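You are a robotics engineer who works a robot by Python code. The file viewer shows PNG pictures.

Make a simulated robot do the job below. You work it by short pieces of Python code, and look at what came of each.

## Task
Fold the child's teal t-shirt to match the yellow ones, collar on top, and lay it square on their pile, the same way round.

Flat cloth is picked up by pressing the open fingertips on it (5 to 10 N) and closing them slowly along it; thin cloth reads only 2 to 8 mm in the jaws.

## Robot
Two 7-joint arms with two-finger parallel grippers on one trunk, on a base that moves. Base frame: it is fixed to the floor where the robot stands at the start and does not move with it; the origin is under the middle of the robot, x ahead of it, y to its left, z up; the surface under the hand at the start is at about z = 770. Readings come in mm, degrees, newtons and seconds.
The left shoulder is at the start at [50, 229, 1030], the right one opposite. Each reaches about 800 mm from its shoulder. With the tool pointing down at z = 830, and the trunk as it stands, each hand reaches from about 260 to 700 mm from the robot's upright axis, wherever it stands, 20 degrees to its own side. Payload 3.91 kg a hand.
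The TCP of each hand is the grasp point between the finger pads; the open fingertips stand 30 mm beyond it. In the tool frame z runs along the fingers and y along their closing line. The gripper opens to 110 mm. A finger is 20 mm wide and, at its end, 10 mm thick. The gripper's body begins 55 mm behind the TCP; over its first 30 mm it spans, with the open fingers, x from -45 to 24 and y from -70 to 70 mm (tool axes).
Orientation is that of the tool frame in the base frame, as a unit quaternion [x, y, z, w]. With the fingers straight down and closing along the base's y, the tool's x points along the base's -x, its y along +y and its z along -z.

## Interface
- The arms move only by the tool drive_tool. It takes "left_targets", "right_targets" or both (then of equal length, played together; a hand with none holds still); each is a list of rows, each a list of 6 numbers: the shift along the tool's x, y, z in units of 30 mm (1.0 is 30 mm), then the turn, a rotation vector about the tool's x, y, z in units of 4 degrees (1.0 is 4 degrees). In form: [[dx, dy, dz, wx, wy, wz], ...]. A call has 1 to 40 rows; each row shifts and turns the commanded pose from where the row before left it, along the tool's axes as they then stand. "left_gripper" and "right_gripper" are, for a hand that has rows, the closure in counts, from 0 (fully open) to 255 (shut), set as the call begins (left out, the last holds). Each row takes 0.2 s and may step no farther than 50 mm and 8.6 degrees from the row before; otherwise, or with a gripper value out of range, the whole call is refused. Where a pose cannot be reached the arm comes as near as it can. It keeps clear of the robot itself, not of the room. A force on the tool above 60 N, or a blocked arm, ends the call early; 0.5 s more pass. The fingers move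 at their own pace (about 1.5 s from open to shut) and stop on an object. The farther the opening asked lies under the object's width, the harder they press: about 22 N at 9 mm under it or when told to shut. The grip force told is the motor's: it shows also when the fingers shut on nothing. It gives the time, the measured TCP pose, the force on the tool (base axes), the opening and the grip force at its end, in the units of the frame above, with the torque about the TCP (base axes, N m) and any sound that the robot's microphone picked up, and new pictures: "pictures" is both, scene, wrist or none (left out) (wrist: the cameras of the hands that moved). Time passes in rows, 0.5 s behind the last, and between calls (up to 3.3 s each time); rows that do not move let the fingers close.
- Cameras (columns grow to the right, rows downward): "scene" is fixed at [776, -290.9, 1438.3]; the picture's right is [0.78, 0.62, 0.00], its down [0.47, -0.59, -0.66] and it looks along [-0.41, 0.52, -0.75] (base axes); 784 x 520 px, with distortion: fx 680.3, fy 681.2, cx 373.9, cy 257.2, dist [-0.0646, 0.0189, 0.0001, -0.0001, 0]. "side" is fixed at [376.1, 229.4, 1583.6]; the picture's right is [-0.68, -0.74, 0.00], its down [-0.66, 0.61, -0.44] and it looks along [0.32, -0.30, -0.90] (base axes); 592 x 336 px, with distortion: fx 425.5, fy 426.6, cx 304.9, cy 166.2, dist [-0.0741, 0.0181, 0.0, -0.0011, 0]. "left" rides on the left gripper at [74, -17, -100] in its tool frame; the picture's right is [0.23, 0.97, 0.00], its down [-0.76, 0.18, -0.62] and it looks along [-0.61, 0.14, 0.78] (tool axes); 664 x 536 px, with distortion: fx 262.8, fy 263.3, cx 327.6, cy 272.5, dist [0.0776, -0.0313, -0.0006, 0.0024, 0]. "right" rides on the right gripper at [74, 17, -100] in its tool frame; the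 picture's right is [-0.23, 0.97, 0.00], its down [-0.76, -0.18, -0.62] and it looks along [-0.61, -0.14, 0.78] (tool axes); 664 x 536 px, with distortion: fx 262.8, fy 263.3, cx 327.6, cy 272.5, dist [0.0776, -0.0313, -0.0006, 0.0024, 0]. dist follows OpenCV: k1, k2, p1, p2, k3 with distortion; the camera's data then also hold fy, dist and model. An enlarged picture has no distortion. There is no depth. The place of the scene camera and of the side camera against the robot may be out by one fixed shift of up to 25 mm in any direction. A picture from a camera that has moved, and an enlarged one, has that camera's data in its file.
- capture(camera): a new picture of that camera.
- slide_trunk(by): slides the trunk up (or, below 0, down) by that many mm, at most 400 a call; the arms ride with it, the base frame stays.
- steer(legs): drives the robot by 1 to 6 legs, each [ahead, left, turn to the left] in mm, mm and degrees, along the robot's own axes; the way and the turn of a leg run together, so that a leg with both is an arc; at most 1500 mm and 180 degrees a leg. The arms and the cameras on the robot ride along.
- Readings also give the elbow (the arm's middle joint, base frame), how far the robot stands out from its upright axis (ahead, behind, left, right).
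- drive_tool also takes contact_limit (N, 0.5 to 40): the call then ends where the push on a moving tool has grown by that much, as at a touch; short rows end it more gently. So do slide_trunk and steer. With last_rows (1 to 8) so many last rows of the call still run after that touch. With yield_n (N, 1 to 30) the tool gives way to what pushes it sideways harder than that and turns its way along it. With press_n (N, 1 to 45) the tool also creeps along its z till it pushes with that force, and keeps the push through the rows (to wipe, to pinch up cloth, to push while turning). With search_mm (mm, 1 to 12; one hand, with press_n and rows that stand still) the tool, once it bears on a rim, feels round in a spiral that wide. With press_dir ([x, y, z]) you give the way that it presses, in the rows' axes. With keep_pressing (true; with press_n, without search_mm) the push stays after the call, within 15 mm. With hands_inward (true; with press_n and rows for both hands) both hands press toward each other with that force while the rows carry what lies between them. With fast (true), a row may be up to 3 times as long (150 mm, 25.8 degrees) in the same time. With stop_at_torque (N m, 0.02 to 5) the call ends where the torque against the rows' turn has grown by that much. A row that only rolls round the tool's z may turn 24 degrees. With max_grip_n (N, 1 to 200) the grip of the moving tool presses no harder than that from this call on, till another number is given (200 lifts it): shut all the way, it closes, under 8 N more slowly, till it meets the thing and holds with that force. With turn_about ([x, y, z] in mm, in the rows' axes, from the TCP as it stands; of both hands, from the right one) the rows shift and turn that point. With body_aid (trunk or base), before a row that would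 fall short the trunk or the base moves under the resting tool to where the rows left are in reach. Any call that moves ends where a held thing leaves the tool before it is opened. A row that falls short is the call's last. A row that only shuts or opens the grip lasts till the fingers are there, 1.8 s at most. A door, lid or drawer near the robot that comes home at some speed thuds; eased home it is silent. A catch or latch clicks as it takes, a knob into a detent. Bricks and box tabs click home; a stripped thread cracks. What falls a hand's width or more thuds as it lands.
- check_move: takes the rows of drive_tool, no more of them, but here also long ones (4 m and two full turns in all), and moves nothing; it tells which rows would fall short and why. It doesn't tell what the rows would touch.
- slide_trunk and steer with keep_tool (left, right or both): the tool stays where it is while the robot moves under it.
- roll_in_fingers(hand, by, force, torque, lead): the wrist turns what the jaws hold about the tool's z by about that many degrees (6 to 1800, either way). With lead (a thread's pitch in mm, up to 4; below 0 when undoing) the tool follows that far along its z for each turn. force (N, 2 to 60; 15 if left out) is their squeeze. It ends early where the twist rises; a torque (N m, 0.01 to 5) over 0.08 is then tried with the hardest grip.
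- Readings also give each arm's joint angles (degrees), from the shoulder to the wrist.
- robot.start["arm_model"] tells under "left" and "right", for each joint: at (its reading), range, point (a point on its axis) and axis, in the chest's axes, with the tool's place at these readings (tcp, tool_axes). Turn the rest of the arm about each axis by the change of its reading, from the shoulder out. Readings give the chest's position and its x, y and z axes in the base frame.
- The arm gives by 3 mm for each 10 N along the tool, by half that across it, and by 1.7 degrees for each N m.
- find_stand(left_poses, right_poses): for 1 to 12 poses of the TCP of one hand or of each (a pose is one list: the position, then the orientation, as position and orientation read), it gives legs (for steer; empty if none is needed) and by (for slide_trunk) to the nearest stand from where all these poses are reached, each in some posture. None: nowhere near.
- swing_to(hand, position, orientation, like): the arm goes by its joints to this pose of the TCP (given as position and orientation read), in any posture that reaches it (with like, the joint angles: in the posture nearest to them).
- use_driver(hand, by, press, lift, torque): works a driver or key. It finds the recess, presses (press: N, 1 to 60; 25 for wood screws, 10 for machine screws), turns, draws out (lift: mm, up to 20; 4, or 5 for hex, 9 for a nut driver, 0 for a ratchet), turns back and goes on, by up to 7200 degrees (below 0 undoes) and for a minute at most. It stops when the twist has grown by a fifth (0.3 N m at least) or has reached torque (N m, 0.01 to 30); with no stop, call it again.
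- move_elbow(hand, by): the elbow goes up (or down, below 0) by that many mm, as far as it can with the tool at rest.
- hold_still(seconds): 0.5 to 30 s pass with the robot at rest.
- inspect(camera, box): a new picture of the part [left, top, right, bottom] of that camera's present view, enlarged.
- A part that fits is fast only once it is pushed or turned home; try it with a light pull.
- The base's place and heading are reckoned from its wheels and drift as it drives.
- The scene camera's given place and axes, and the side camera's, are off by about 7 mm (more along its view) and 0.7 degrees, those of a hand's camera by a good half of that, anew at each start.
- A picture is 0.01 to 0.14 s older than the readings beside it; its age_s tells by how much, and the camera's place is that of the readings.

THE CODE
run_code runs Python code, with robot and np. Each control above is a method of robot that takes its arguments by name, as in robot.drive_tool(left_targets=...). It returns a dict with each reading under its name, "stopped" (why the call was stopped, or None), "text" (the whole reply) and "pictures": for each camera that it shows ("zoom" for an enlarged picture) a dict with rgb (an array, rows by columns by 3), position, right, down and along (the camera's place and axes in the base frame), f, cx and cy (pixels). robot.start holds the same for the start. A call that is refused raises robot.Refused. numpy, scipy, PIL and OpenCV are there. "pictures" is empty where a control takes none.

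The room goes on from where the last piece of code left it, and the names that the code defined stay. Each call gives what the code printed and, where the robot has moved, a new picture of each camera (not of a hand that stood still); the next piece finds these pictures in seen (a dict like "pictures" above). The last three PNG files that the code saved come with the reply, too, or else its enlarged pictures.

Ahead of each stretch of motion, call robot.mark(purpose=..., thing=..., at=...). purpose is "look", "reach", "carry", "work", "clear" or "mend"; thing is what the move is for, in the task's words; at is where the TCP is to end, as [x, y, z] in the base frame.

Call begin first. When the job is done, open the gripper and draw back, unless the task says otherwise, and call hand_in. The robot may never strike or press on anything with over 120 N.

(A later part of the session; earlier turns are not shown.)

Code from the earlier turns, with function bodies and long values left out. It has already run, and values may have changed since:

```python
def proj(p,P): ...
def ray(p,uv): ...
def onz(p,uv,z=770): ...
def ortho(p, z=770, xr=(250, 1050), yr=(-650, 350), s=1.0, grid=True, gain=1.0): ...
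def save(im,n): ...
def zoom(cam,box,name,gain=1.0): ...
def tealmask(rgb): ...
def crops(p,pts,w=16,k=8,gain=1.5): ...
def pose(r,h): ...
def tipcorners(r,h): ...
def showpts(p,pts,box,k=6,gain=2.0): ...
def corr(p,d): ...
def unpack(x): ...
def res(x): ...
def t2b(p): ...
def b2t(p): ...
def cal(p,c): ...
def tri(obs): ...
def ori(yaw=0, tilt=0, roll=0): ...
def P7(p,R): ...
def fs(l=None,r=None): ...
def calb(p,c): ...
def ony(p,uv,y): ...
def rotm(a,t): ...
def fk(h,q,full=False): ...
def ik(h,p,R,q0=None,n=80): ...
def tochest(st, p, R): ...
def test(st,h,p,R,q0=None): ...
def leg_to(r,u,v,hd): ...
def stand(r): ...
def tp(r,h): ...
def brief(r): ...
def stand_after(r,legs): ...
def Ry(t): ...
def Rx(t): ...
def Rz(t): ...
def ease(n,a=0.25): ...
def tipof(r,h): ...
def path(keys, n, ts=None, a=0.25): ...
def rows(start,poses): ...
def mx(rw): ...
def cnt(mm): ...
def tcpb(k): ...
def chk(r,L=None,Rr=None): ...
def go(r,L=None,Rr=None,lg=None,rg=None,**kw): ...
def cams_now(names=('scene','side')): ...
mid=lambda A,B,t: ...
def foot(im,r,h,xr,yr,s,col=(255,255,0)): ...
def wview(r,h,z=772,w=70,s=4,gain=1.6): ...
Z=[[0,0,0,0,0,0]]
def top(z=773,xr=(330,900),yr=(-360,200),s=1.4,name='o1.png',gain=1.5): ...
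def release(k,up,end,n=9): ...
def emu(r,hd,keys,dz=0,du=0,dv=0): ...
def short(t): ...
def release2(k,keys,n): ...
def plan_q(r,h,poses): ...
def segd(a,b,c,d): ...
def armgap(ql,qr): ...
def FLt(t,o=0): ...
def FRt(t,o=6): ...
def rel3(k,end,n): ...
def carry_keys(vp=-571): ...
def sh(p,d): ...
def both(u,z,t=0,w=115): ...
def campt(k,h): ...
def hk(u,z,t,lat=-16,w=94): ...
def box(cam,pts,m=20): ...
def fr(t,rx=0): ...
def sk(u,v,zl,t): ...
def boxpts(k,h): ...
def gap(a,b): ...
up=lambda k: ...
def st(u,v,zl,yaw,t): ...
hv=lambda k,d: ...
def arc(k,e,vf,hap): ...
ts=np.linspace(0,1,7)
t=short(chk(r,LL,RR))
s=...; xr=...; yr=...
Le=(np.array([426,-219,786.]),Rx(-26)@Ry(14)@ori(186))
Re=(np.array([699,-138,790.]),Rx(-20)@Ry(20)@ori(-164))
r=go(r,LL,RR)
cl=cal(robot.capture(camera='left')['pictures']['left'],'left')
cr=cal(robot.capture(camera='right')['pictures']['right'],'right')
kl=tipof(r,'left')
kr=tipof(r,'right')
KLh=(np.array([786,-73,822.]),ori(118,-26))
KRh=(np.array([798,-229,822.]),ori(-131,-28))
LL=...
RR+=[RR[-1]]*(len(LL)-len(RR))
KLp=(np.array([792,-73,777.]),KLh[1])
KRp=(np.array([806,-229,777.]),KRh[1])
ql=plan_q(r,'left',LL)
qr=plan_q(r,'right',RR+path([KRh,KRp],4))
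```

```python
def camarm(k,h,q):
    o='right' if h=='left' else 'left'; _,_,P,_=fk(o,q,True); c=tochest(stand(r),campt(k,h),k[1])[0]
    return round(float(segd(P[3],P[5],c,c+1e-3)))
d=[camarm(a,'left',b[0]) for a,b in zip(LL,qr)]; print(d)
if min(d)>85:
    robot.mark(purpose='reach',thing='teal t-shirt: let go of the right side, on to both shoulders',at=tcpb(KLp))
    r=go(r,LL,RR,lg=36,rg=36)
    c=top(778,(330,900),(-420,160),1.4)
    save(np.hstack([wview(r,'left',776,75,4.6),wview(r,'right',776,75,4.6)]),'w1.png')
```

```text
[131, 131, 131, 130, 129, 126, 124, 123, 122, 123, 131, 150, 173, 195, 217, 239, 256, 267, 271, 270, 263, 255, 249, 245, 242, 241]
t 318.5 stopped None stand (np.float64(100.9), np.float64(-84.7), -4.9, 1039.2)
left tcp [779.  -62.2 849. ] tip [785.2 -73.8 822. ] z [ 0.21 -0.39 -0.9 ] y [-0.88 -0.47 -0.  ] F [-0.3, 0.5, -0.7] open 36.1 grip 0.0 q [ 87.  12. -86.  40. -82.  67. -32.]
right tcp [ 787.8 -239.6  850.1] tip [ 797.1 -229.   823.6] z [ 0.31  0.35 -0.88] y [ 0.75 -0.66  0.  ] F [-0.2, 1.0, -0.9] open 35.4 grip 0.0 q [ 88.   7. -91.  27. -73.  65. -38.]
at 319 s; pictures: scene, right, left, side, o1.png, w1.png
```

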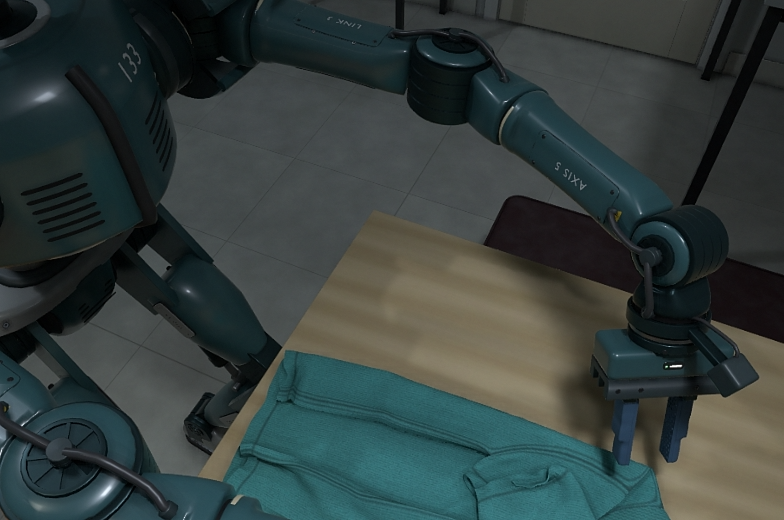

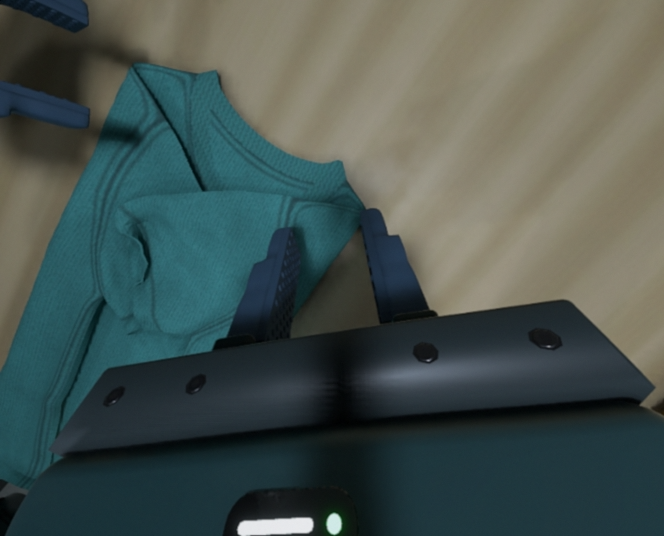

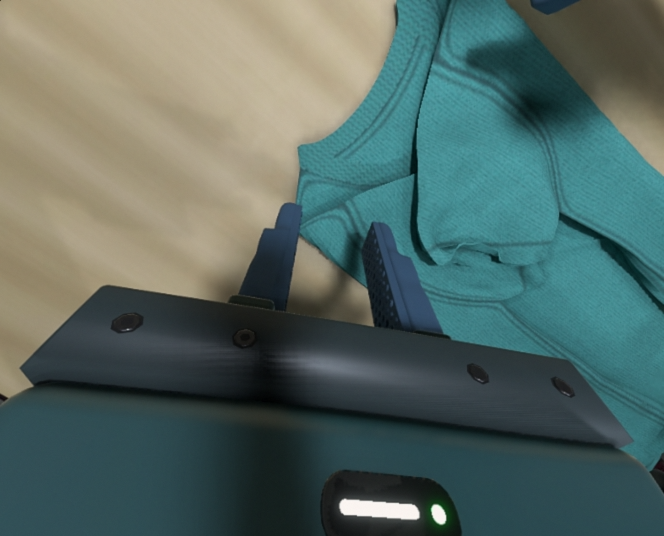

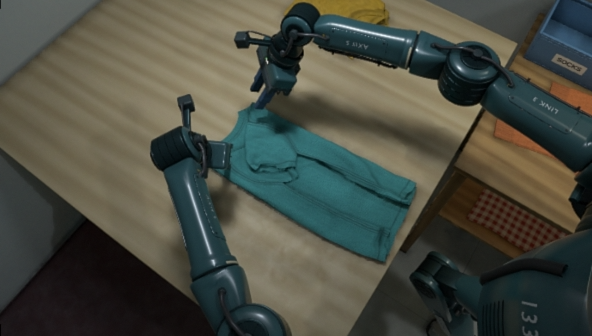

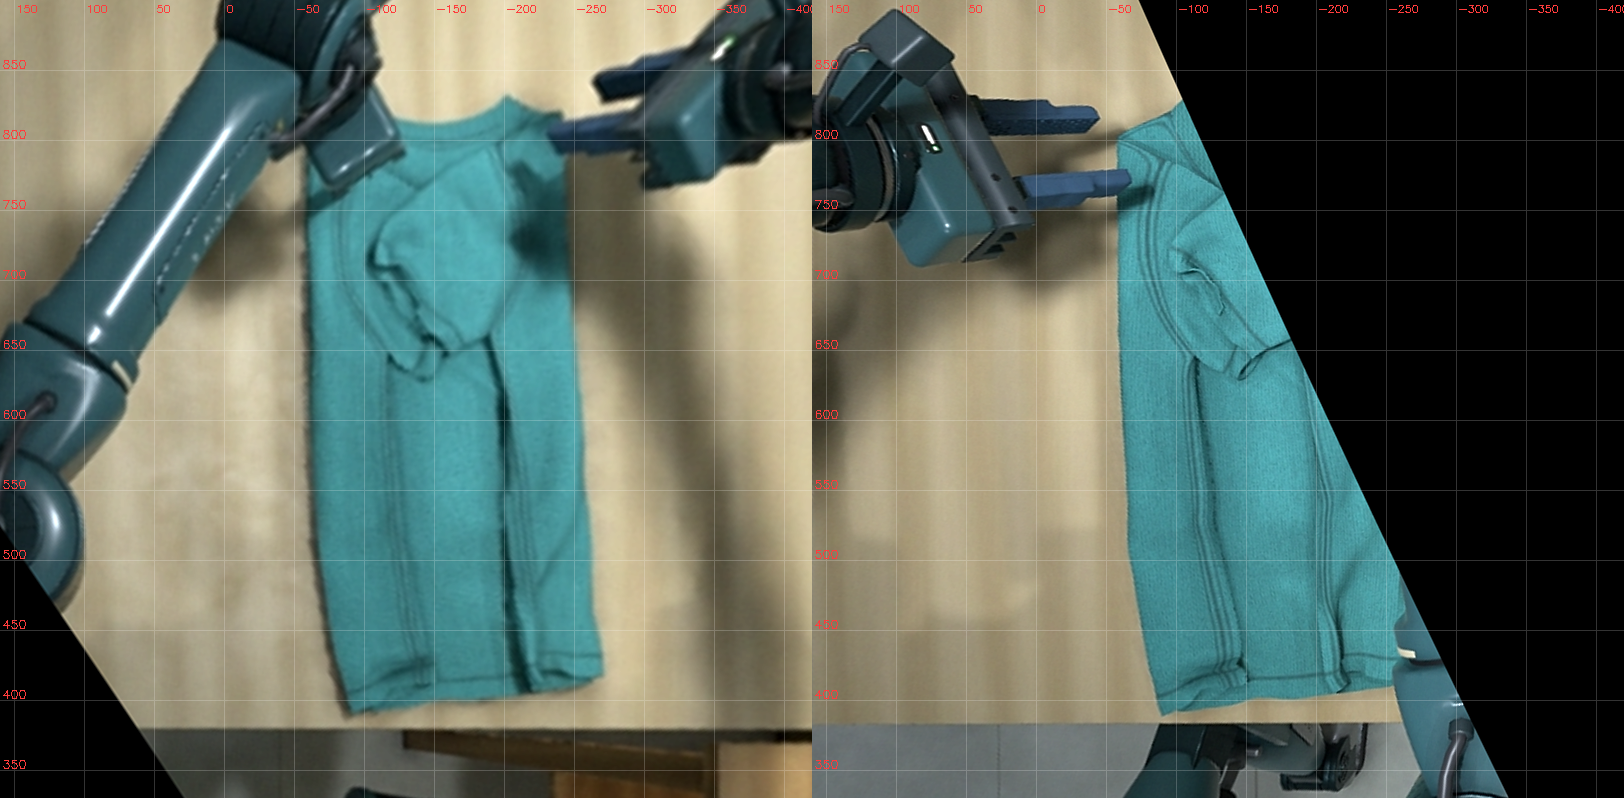

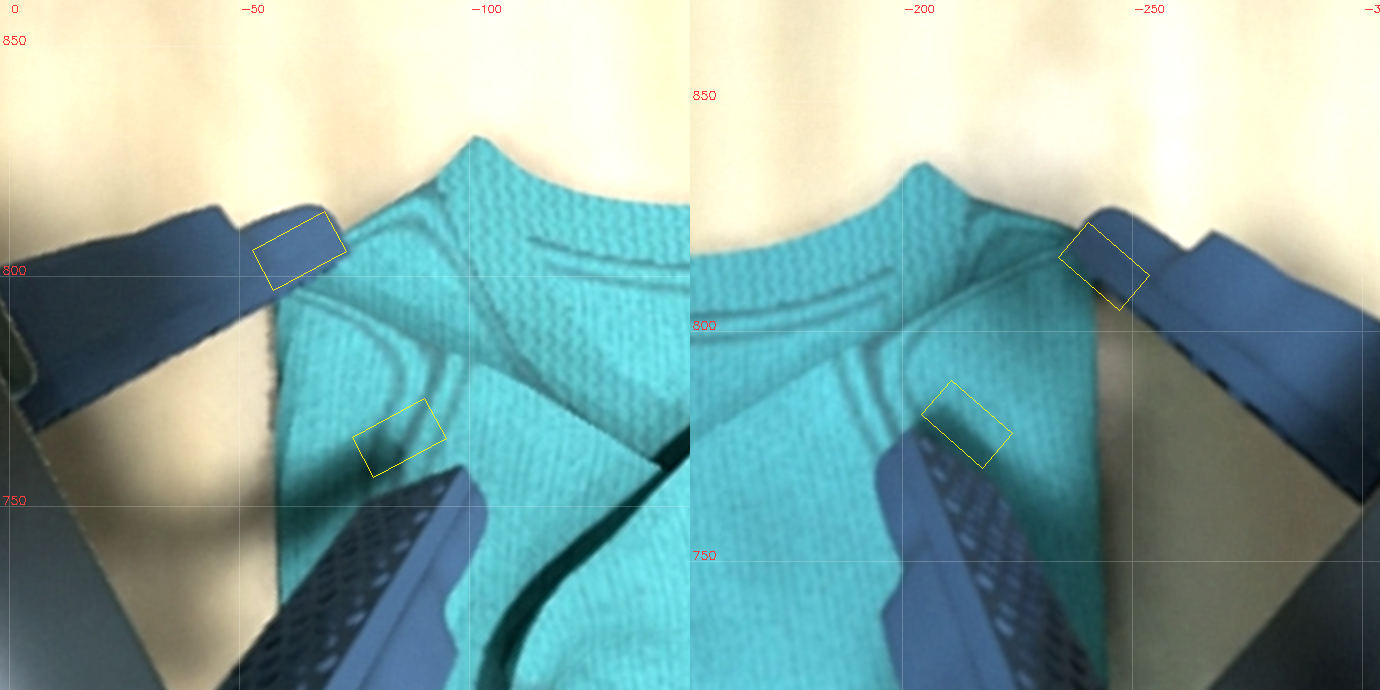

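```python
kl=tipof(r,'left'); kr=tipof(r,'right')
KLp=(np.array([795,-79,783.]),ori(120,-26)); KRp=(np.array([807,-226,783.]),ori(-134,-28))
LL=path([kl,KLp],5); RR=path([kr,KRp],5)
t=short(chk(r,LL+[hv(KLp,-9)],RR+[hv(KRp,-9)])); print(t, plan_q(r,'right',RR+[hv(KRp,-9)])[-1])
r=go(r,LL,RR)
pd=[float(x) for x in (tipof(r,'left')[1].T@[0,0,-1]+tipof(r,'right')[1].T@[0,0,-1])/2]; print(pd)
r=robot.drive_tool(left_targets=Z*5,right_targets=Z*5,press_n=7,press_dir=pd); brief(r)
save(np.hstack([wview(r,'left',776,55,5),wview(r,'right',776,55,5)]),'w1.png')
```

```text
every row is in reach (array([ 83.42725775,   3.01157439, -91.01482194,  19.25032258,
       -73.16451733,  60.85326421, -40.13373971]), np.float64(0.2595663818811375))
t 320.0 stopped None stand (np.float64(100.9), np.float64(-84.7), -4.9, 1039.2)
left tcp [789.7 -66.9 810.5] tip [796.1 -78.3 783.5] z [ 0.21 -0.38 -0.9 ] y [-0.87 -0.49  0.  ] F [0.3, 0.2, -0.3] open 36.1 grip 0.0 q [ 83.   7. -85.  31. -82.  64. -36.]
right tcp [ 798.2 -234.7  809.4] tip [ 808.2 -224.5  783. ] z [ 0.33  0.34 -0.88] y [ 0.72 -0.7   0.  ] F [-0.4, 0.4, -0.5] open 35.4 grip 0.1 q [ 84.   0. -90.  14. -73.  62. -42.]
[-0.4571272914564089, -0.003822780153541344, 0.8891309119044407]
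t 321.1 stopped None stand (np.float64(101.0), np.float64(-84.7), -4.9, 1038.7)
left tcp [789.4 -67.  804.6] tip [795.9 -78.5 777.7] z [ 0.22 -0.38 -0.9 ] y [-0.87 -0.5   0.  ] F [1.4, 1.4, 6.8] open 35.8 grip 0.0 q [ 82.   7. -85.  31. -82.  64. -36.]
right tcp [ 798.2 -236.   803.7] tip [ 808.2 -225.7  777.4] z [ 0.34  0.34 -0.88] y [ 0.72 -0.7   0.  ] F [-0.6, -1.4, 6.7] open 35.4 grip 0.0 q [ 84.  -1. -90.  12. -72.  62. -44.]
at 321 s; pictures: scene, right, left, side, w1.png
```

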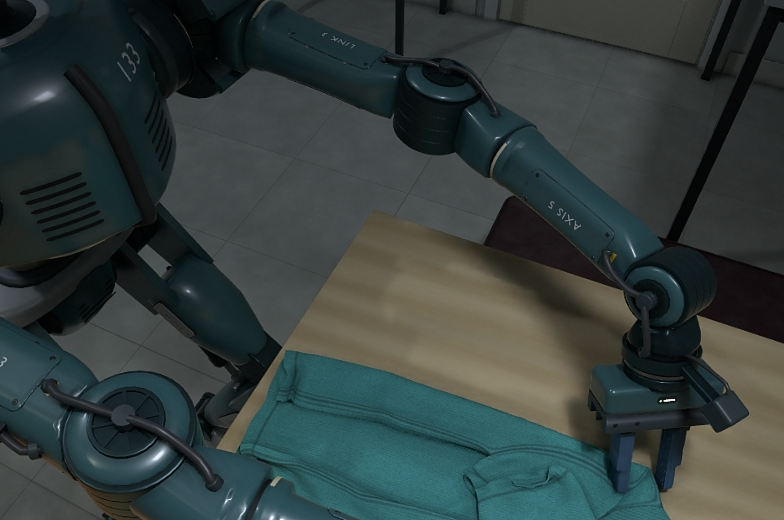

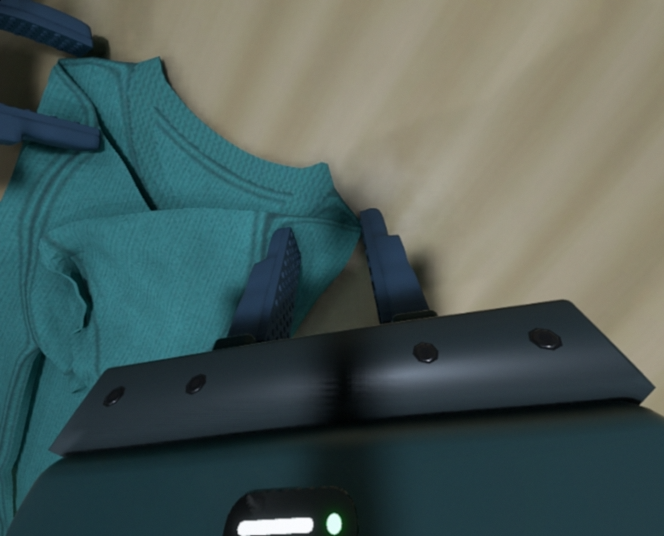

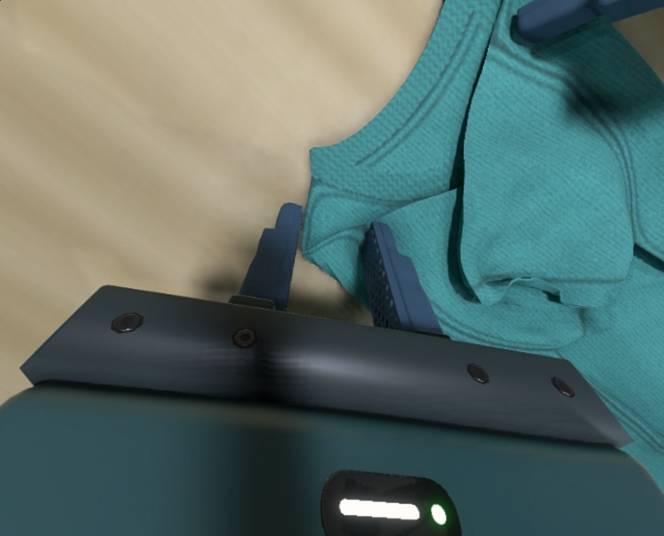

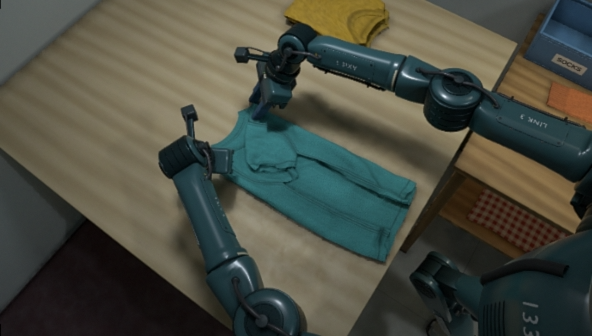

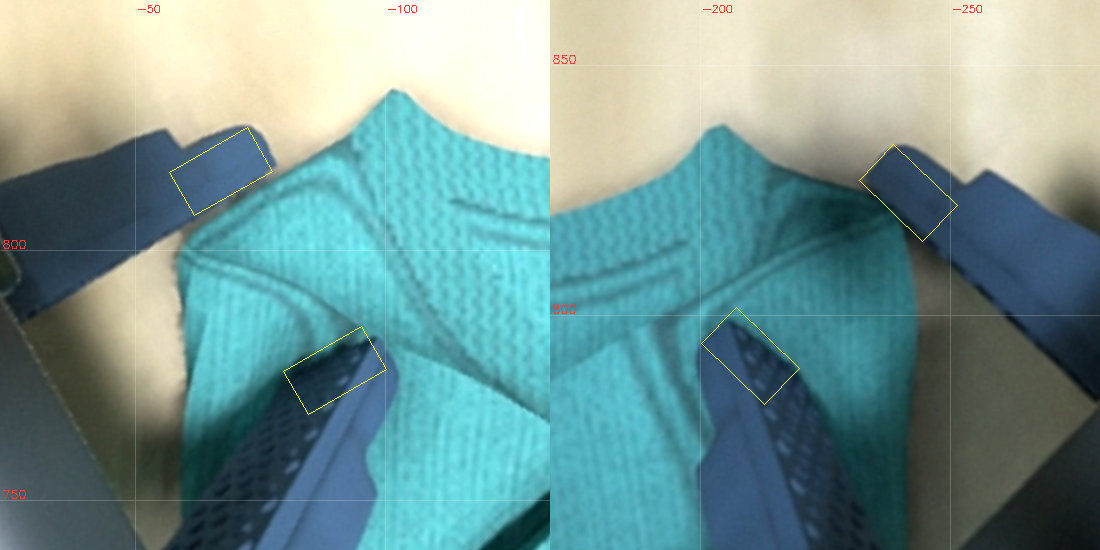

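```python
r=robot.drive_tool(left_targets=Z*6,right_targets=Z*6,left_gripper=255,right_gripper=255,press_n=7,press_dir=pd,max_grip_n=22); brief(r)
save(np.hstack([wview(r,'left',776,55,5),wview(r,'right',776,55,5)]),'w1.png')
c=top(776,(330,900),(-420,160),1.4)
```

```text
t 327.3 stopped None stand (np.float64(100.9), np.float64(-84.7), -4.9, 1038.5)
left tcp [787.9 -68.  804.4] tip [794.5 -79.5 777.5] z [ 0.22 -0.39 -0.9 ] y [-0.87 -0.5  -0.  ] F [-0.2, -2.2, 7.6] open 3.3 grip 21.9 q [ 82.   7. -86.  31. -82.  64. -36.]
right tcp [ 797.5 -233.8  802.8] tip [ 807.6 -223.6  776.4] z [ 0.33  0.34 -0.88] y [ 0.72 -0.69  0.01] F [-0.8, 0.7, 6.8] open 7.3 grip 2.5 q [ 84.  -3. -89.   8. -72.  63. -46.]
at 327 s; pictures: scene, right, left, side, w1.png, o1.png
```

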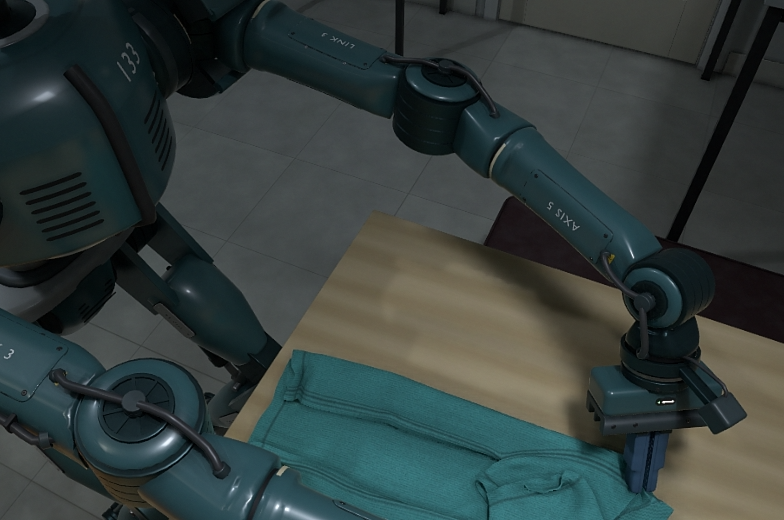

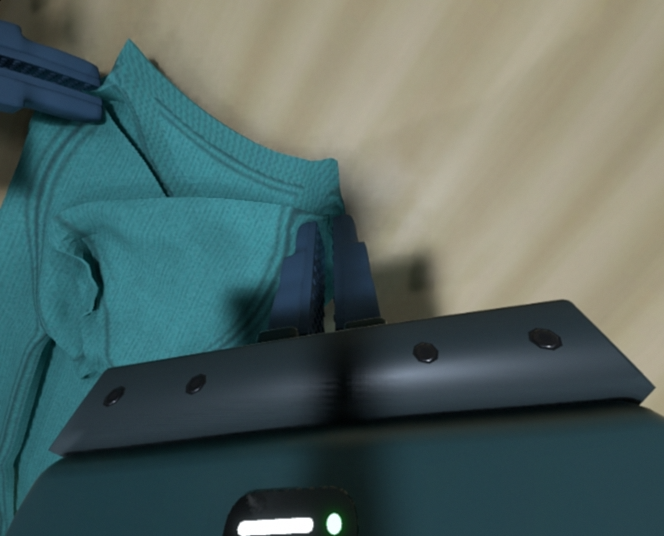

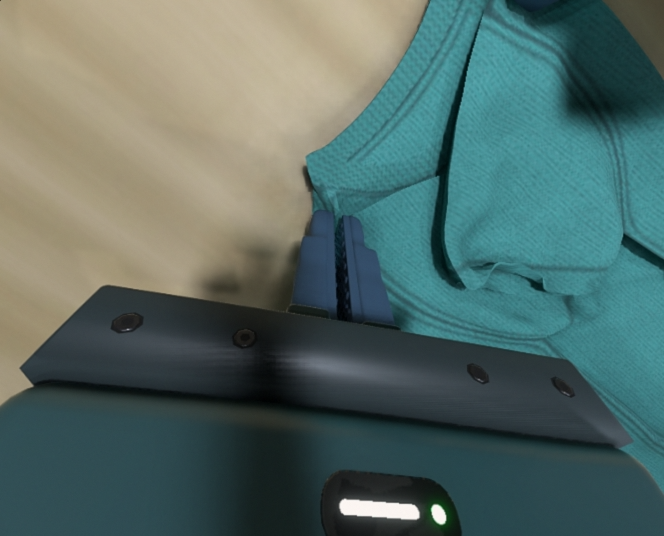

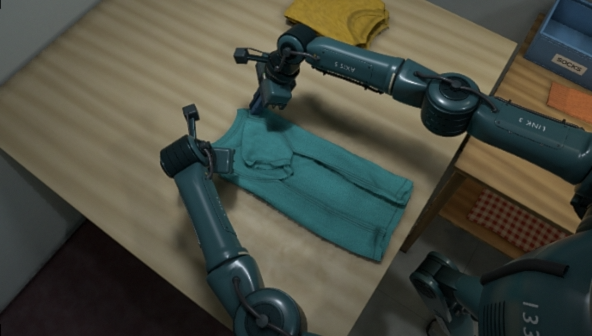

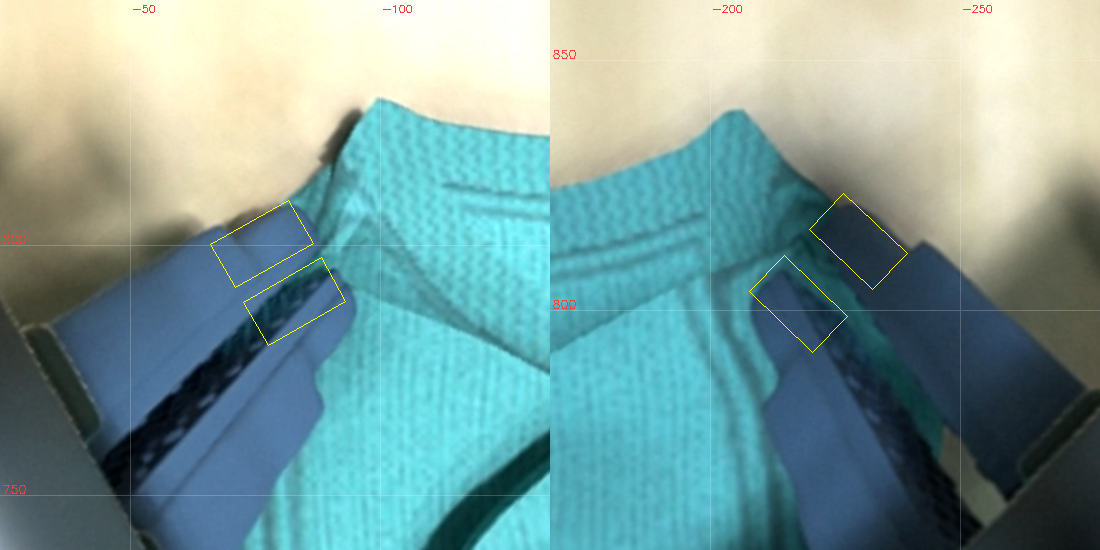

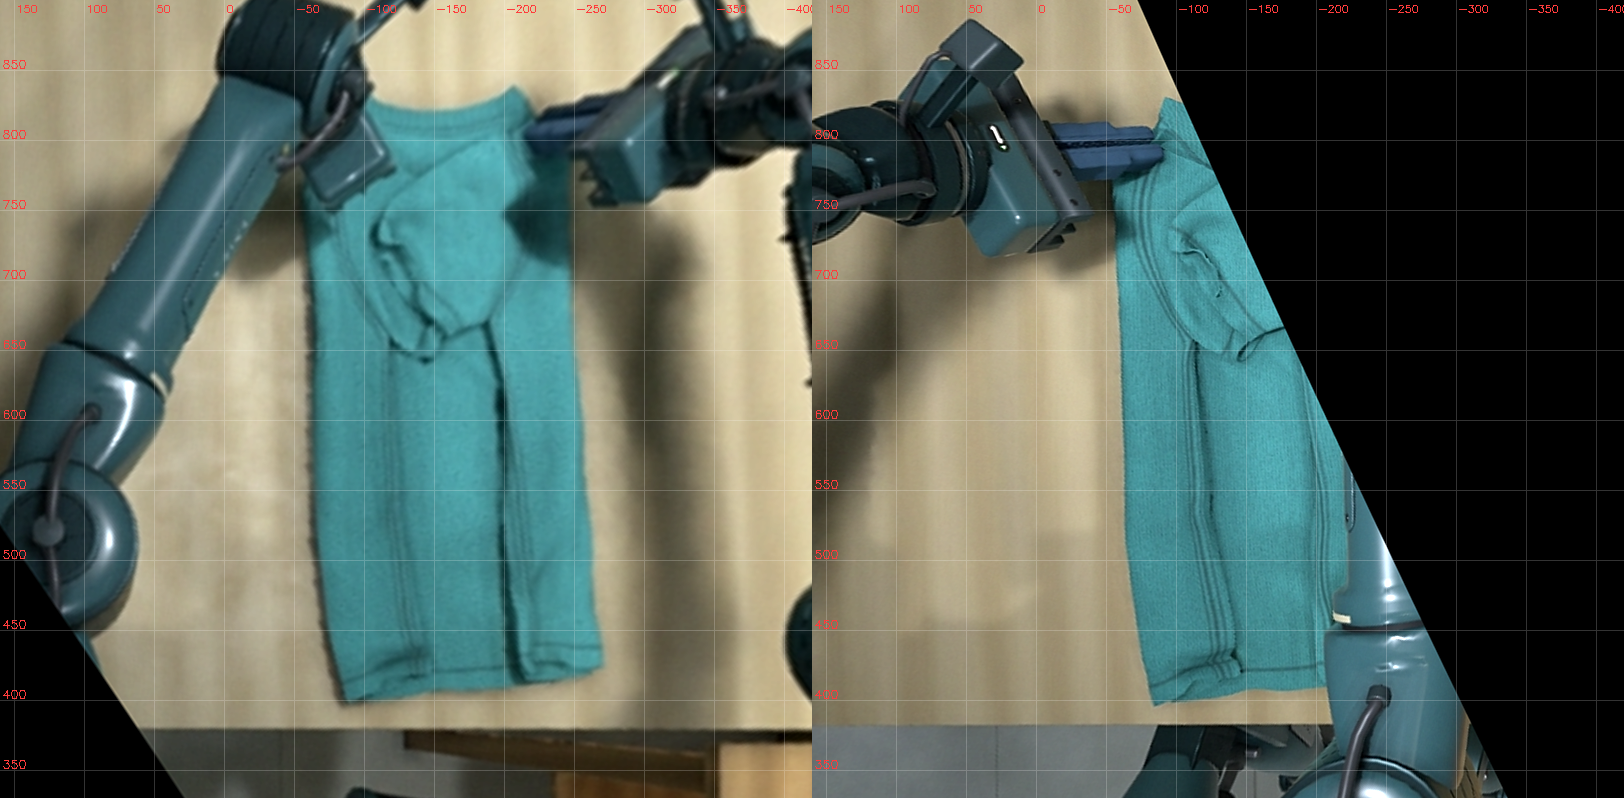

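```python
kl=tipof(r,'left'); kr=tipof(r,'right')
def pair(mu,mv,z,ang,sep=145):
    n=np.array([-np.sin(np.radians(ang)),np.cos(np.radians(ang)),0]); m=np.array([mu,mv,z],float)
    return m+n*sep/2,m-n*sep/2
def OLf(y,t,f): return Ry(f)@ori(y,t)
keys=[(801,-151.5,777,5.2,(120,-26,0),(-134,-28,0)),
      (782,-152,838,5,(117,-26,0),(-129,-27,0)),
      (715,-155,898,4.6,(110,-25,2),(-112,-25,2)),
      (615,-159,922,4.2,(104,-24,6),(-92,-24,6)),
      (520,-168,893,3.6,(98,-23,12),(-80,-23,12)),
      (462,-173,845,3,(94,-22,17),(-72,-22,17)),
      (441,-175.5,803,2.8,(92,-22,20),(-68,-22,20))]
KL=[];KR=[]
for u,v,z,a,ol,o2 in keys:
    pl,pr=pair(u,v,z,a); KL.append((pl,OLf(*ol))); KR.append((pr,OLf(*o2)))
KL[0]=kl;KR[0]=kr
ts=np.r_[0,np.cumsum([np.linalg.norm(np.subtract(a[:3],b[:3])) for a,b in zip(keys[1:],keys[:-1])])]; ts/=ts[-1]
LL=path(KL,36,ts=ts); RR=path(KR,36,ts=ts)
print(short(chk(r,LL,RR)),mx(rows(kl,LL)),mx(rows(kr,RR)))
print([gap(a,b) for a,b in zip(LL,RR)][::2]); print(np.round(KL[-1][0]),np.round(KR[-1][0]))
```

```text
every row is in reach (np.float64(18.8), np.float64(1.5)) (np.float64(18.8), np.float64(3.5))
[81, 82, 84, 84, 80, 73, 67, 62, 58, 55, 53, 51, 48, 43, 40, 39, 38, 38]
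[ 437. -103.  803.] [ 445. -248.  803.]
at 327 s; pictures: scene, side
```

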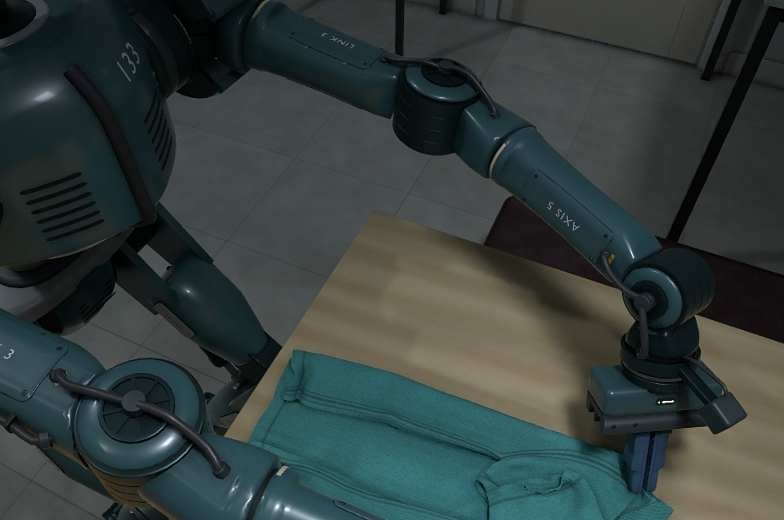

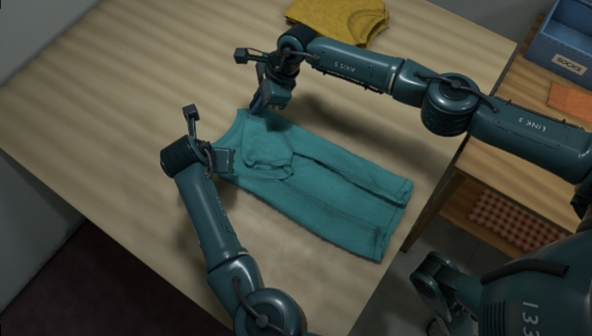

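```python
LL=path(KL[:4],18,ts=ts[:4]/ts[3]); RR=path(KR[:4],18,ts=ts[:4]/ts[3])
robot.mark(purpose='work',thing='teal t-shirt: fold the collar half over onto the hem',at=tcpb(KR[-1]))
r=go(r,LL,RR,lg=0,rg=0)
c=top(776,(330,900),(-420,160),1.4)
```

```text
t 331.4 stopped None stand (np.float64(100.9), np.float64(-84.7), -4.9, 1035.6)
left tcp [607.9 -74.8 946.1] tip [613.5 -86.5 919.1] z [ 0.19 -0.39 -0.9 ] y [-0.97 -0.24 -0.1 ] F [0.8, -0.9, -1.4] open 3.2 grip 22.0 q [ 97.  34. -84.  97. -85.  73.  -8.]
right tcp [ 618.3 -244.1  946.8] tip [ 621.4 -231.8  919.6] z [ 0.1   0.41 -0.91] y [ 0.99 -0.04  0.09] F [0.5, -0.3, -1.0] open 2.7 grip 20.1 q [ 97.  37. -85.  85. -72.  78. -46.]
at 332 s; pictures: scene, right, left, side, o1.png
```

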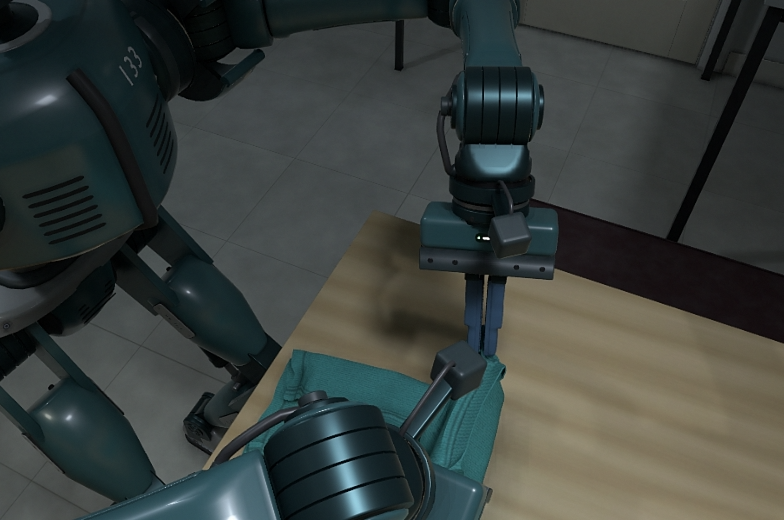

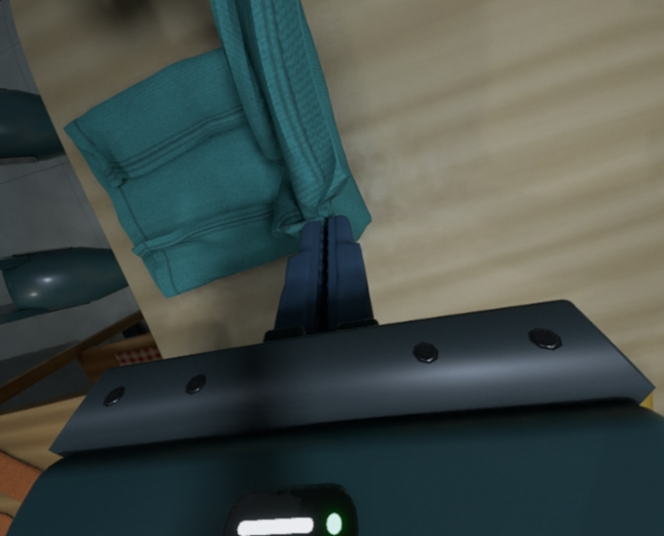

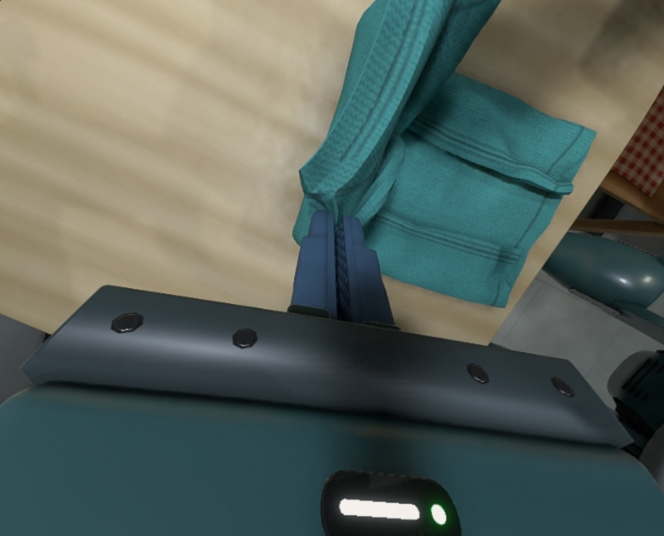

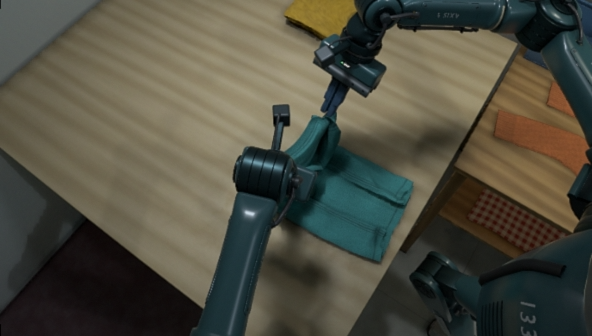

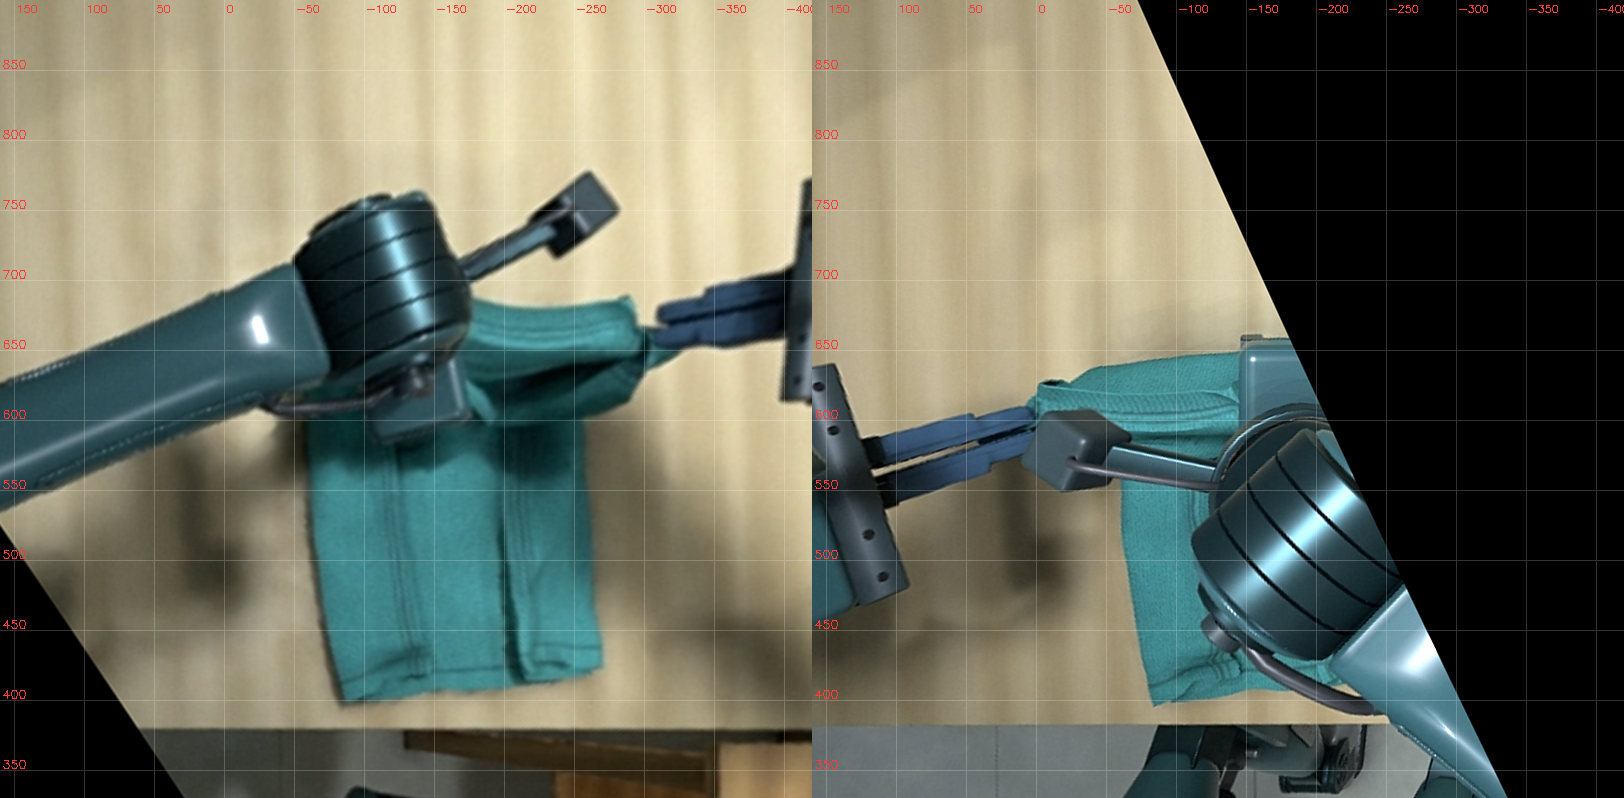

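```python
kl=tipof(r,'left'); kr=tipof(r,'right')
keys2=[(525,-168,893,3.6,(98,-23,12),(-80,-23,12)),(468,-173,846,3,(94,-22,17),(-72,-22,17)),(447,-175,806,2.8,(92,-22,20),(-68,-22,20))]
KL=[kl];KR=[kr]
for u,v,z,a,ol,o2 in keys2:
    pl,pr=pair(u,v,z,a); KL.append((pl,OLf(*ol))); KR.append((pr,OLf(*o2)))
LL=path(KL,18); RR=path(KR,18)
print(short(chk(r,LL,RR)),min(gap(a,b) for a,b in zip(LL,RR)))
r=go(r,LL,RR)
c=top(782,(330,750),(-370,50),1.9)
cl=cal(robot.capture(camera='left')['pictures']['left'],'left'); cr=cal(robot.capture(camera='right')['pictures']['right'],'right')
xr,yr,s=(370,680),(-310,-20),2.4
save(np.hstack([foot(ortho(x,782,xr,yr,s,gain=1.6),r,h,xr,yr,s) for x,h in((cl,'left'),(cr,'right'))]),'w1.png')
```

```text
every row is in reach 38
t 335.7 stopped None stand (np.float64(100.9), np.float64(-84.7), -4.9, 1035.8)
left tcp [433.  -91.3 831.5] tip [ 442.8 -102.4  805.4] z [ 0.33 -0.37 -0.87] y [-0.94 -0.03 -0.34] F [0.1, -0.5, 0.2] open 3.2 grip 21.6 q [  89.   33.  -98.  137. -124.   71.   23.]
right tcp [ 445.4 -258.4  833.4] tip [ 451.2 -248.   805.9] z [ 0.19  0.35 -0.92] y [0.87 0.37 0.32] F [-0.6, 0.5, 0.1] open 2.7 grip 19.6 q [ 87.  60. -93. 132. -98.  64. -48.]
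at 336 s; pictures: scene, right, left, side, o1.png, w1.png
```

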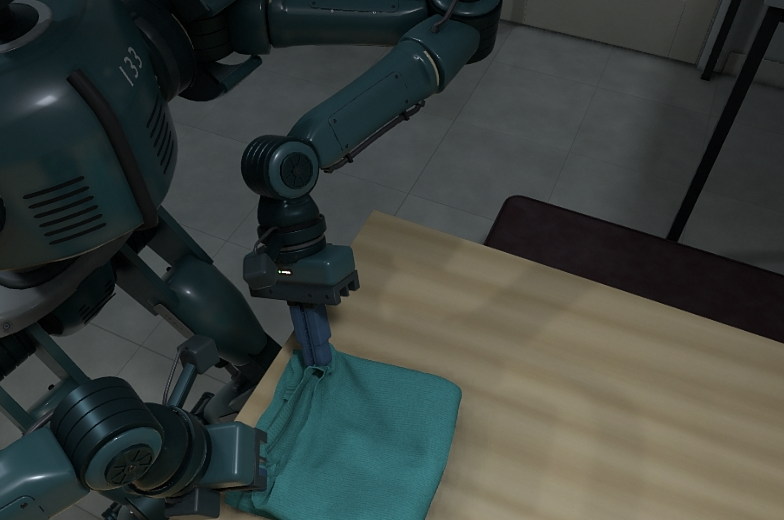

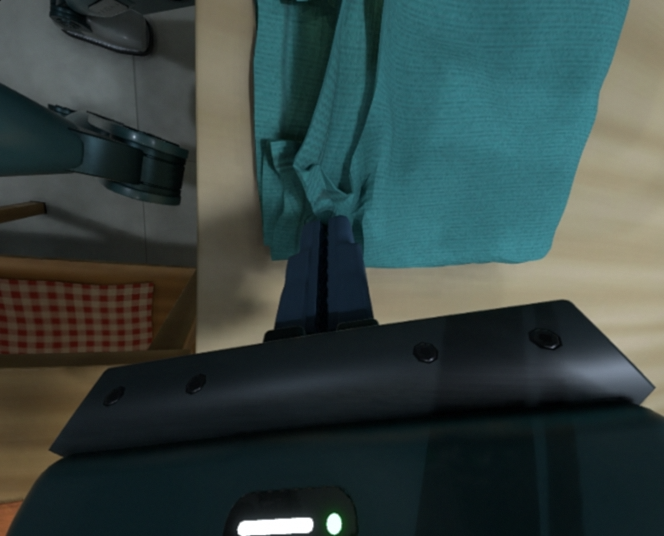

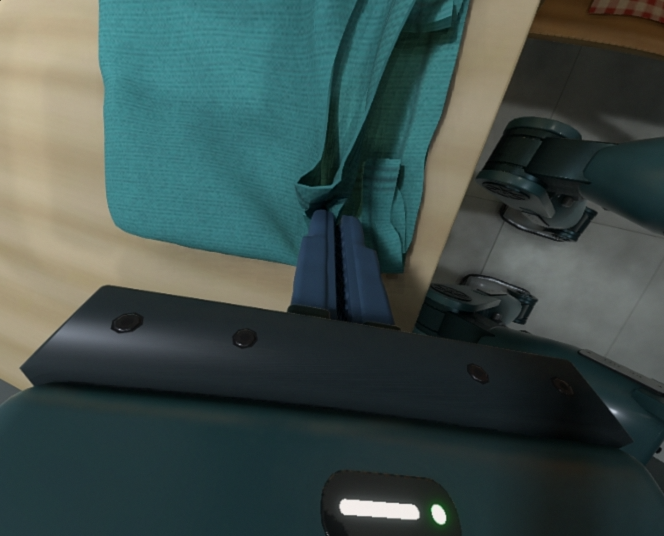

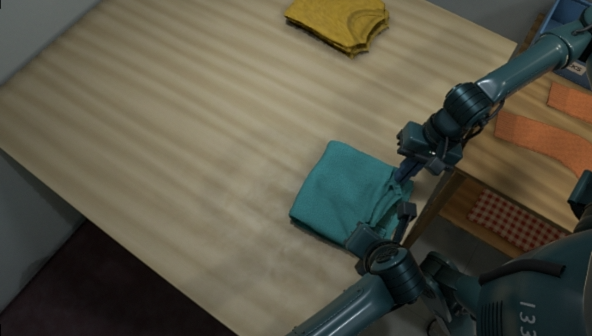

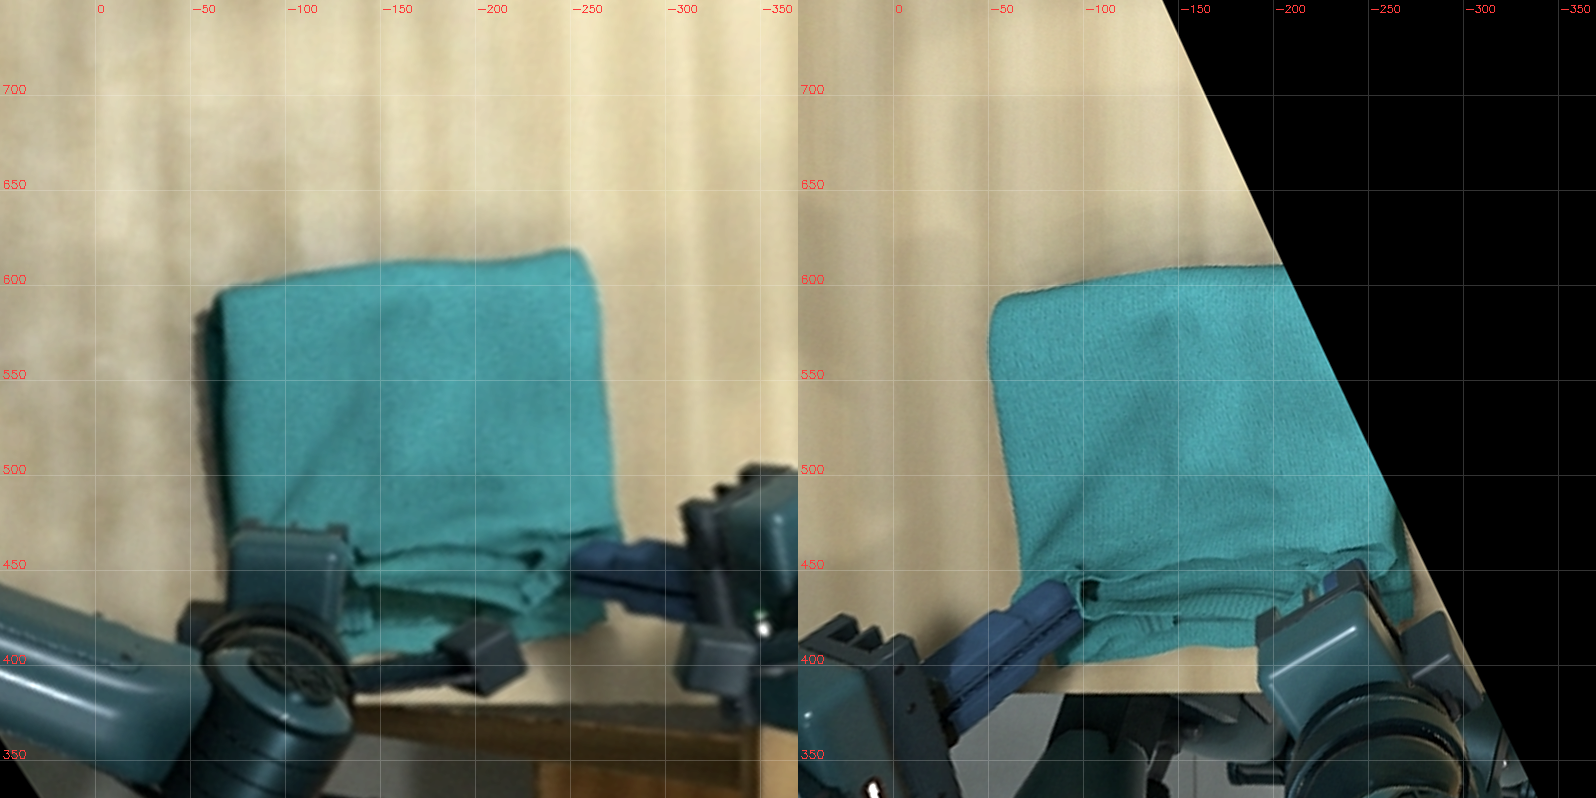

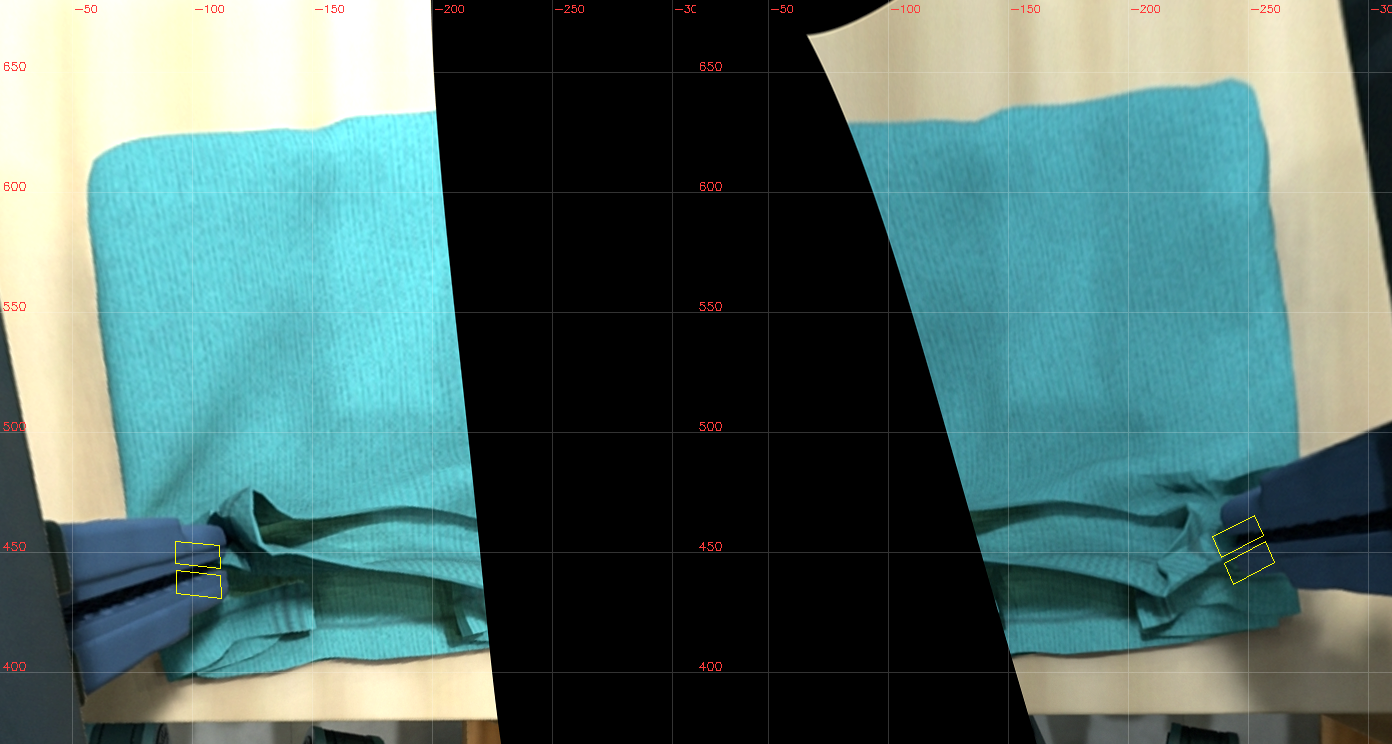

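```python
kl=tipof(r,'left'); kr=tipof(r,'right')
pl,pr=pair(433,-177,795,4.0,148)
KLe=(pl,OLf(92,-22,21)); KRe=(pr,OLf(-68,-22,22))
LL=path([kl,KLe],5); RR=path([kr,KRe],5)
print(short(chk(r,LL,RR)))
r=go(r,LL,RR)
kl=tipof(r,'left'); kr=tipof(r,'right')
KLh=(np.array([445,-45,865.]),OLf(94,-20,10)); KRh=(np.array([455,-275,860.]),OLf(-55,-16,10))
LL=release2(kl,[KLh],8); RR=release2(kr,[KRh],8)
t=short(chk(r,LL,RR)); print(t,mx(rows(kl,LL)),mx(rows(kr,RR)),[gap(a,b) for a,b in zip(LL,RR)])
c=top(782,(330,750),(-370,50),1.9)
```

```text
every row is in reach
t 336.9 stopped None stand (np.float64(100.9), np.float64(-84.7), -4.9, 1035.3)
left tcp [417.5 -93.1 820.6] tip [ 427.9 -104.2  794.8] z [ 0.35 -0.37 -0.86] y [-0.93 -0.03 -0.36] F [1.3, -0.8, 0.1] open 3.2 grip 22.2 q [  88.   32. -101.  140. -130.   73.   28.]
right tcp [ 431.8 -260.7  821.3] tip [ 438.1 -250.3  793.9] z [ 0.21  0.35 -0.91] y [0.86 0.38 0.34] F [-0.2, 0.0, 0.9] open 2.7 grip 20.1 q [  85.   62.  -94.  136. -102.   62.  -46.]
every row is in reach (np.float64(17.0), np.float64(2.6)) (np.float64(12.2), np.float64(4.5)) [38, 37, 39, 40, 44, 53, 62, 73, 87, 98, 102]
at 337 s; pictures: scene, right, left, side, o1.png
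```

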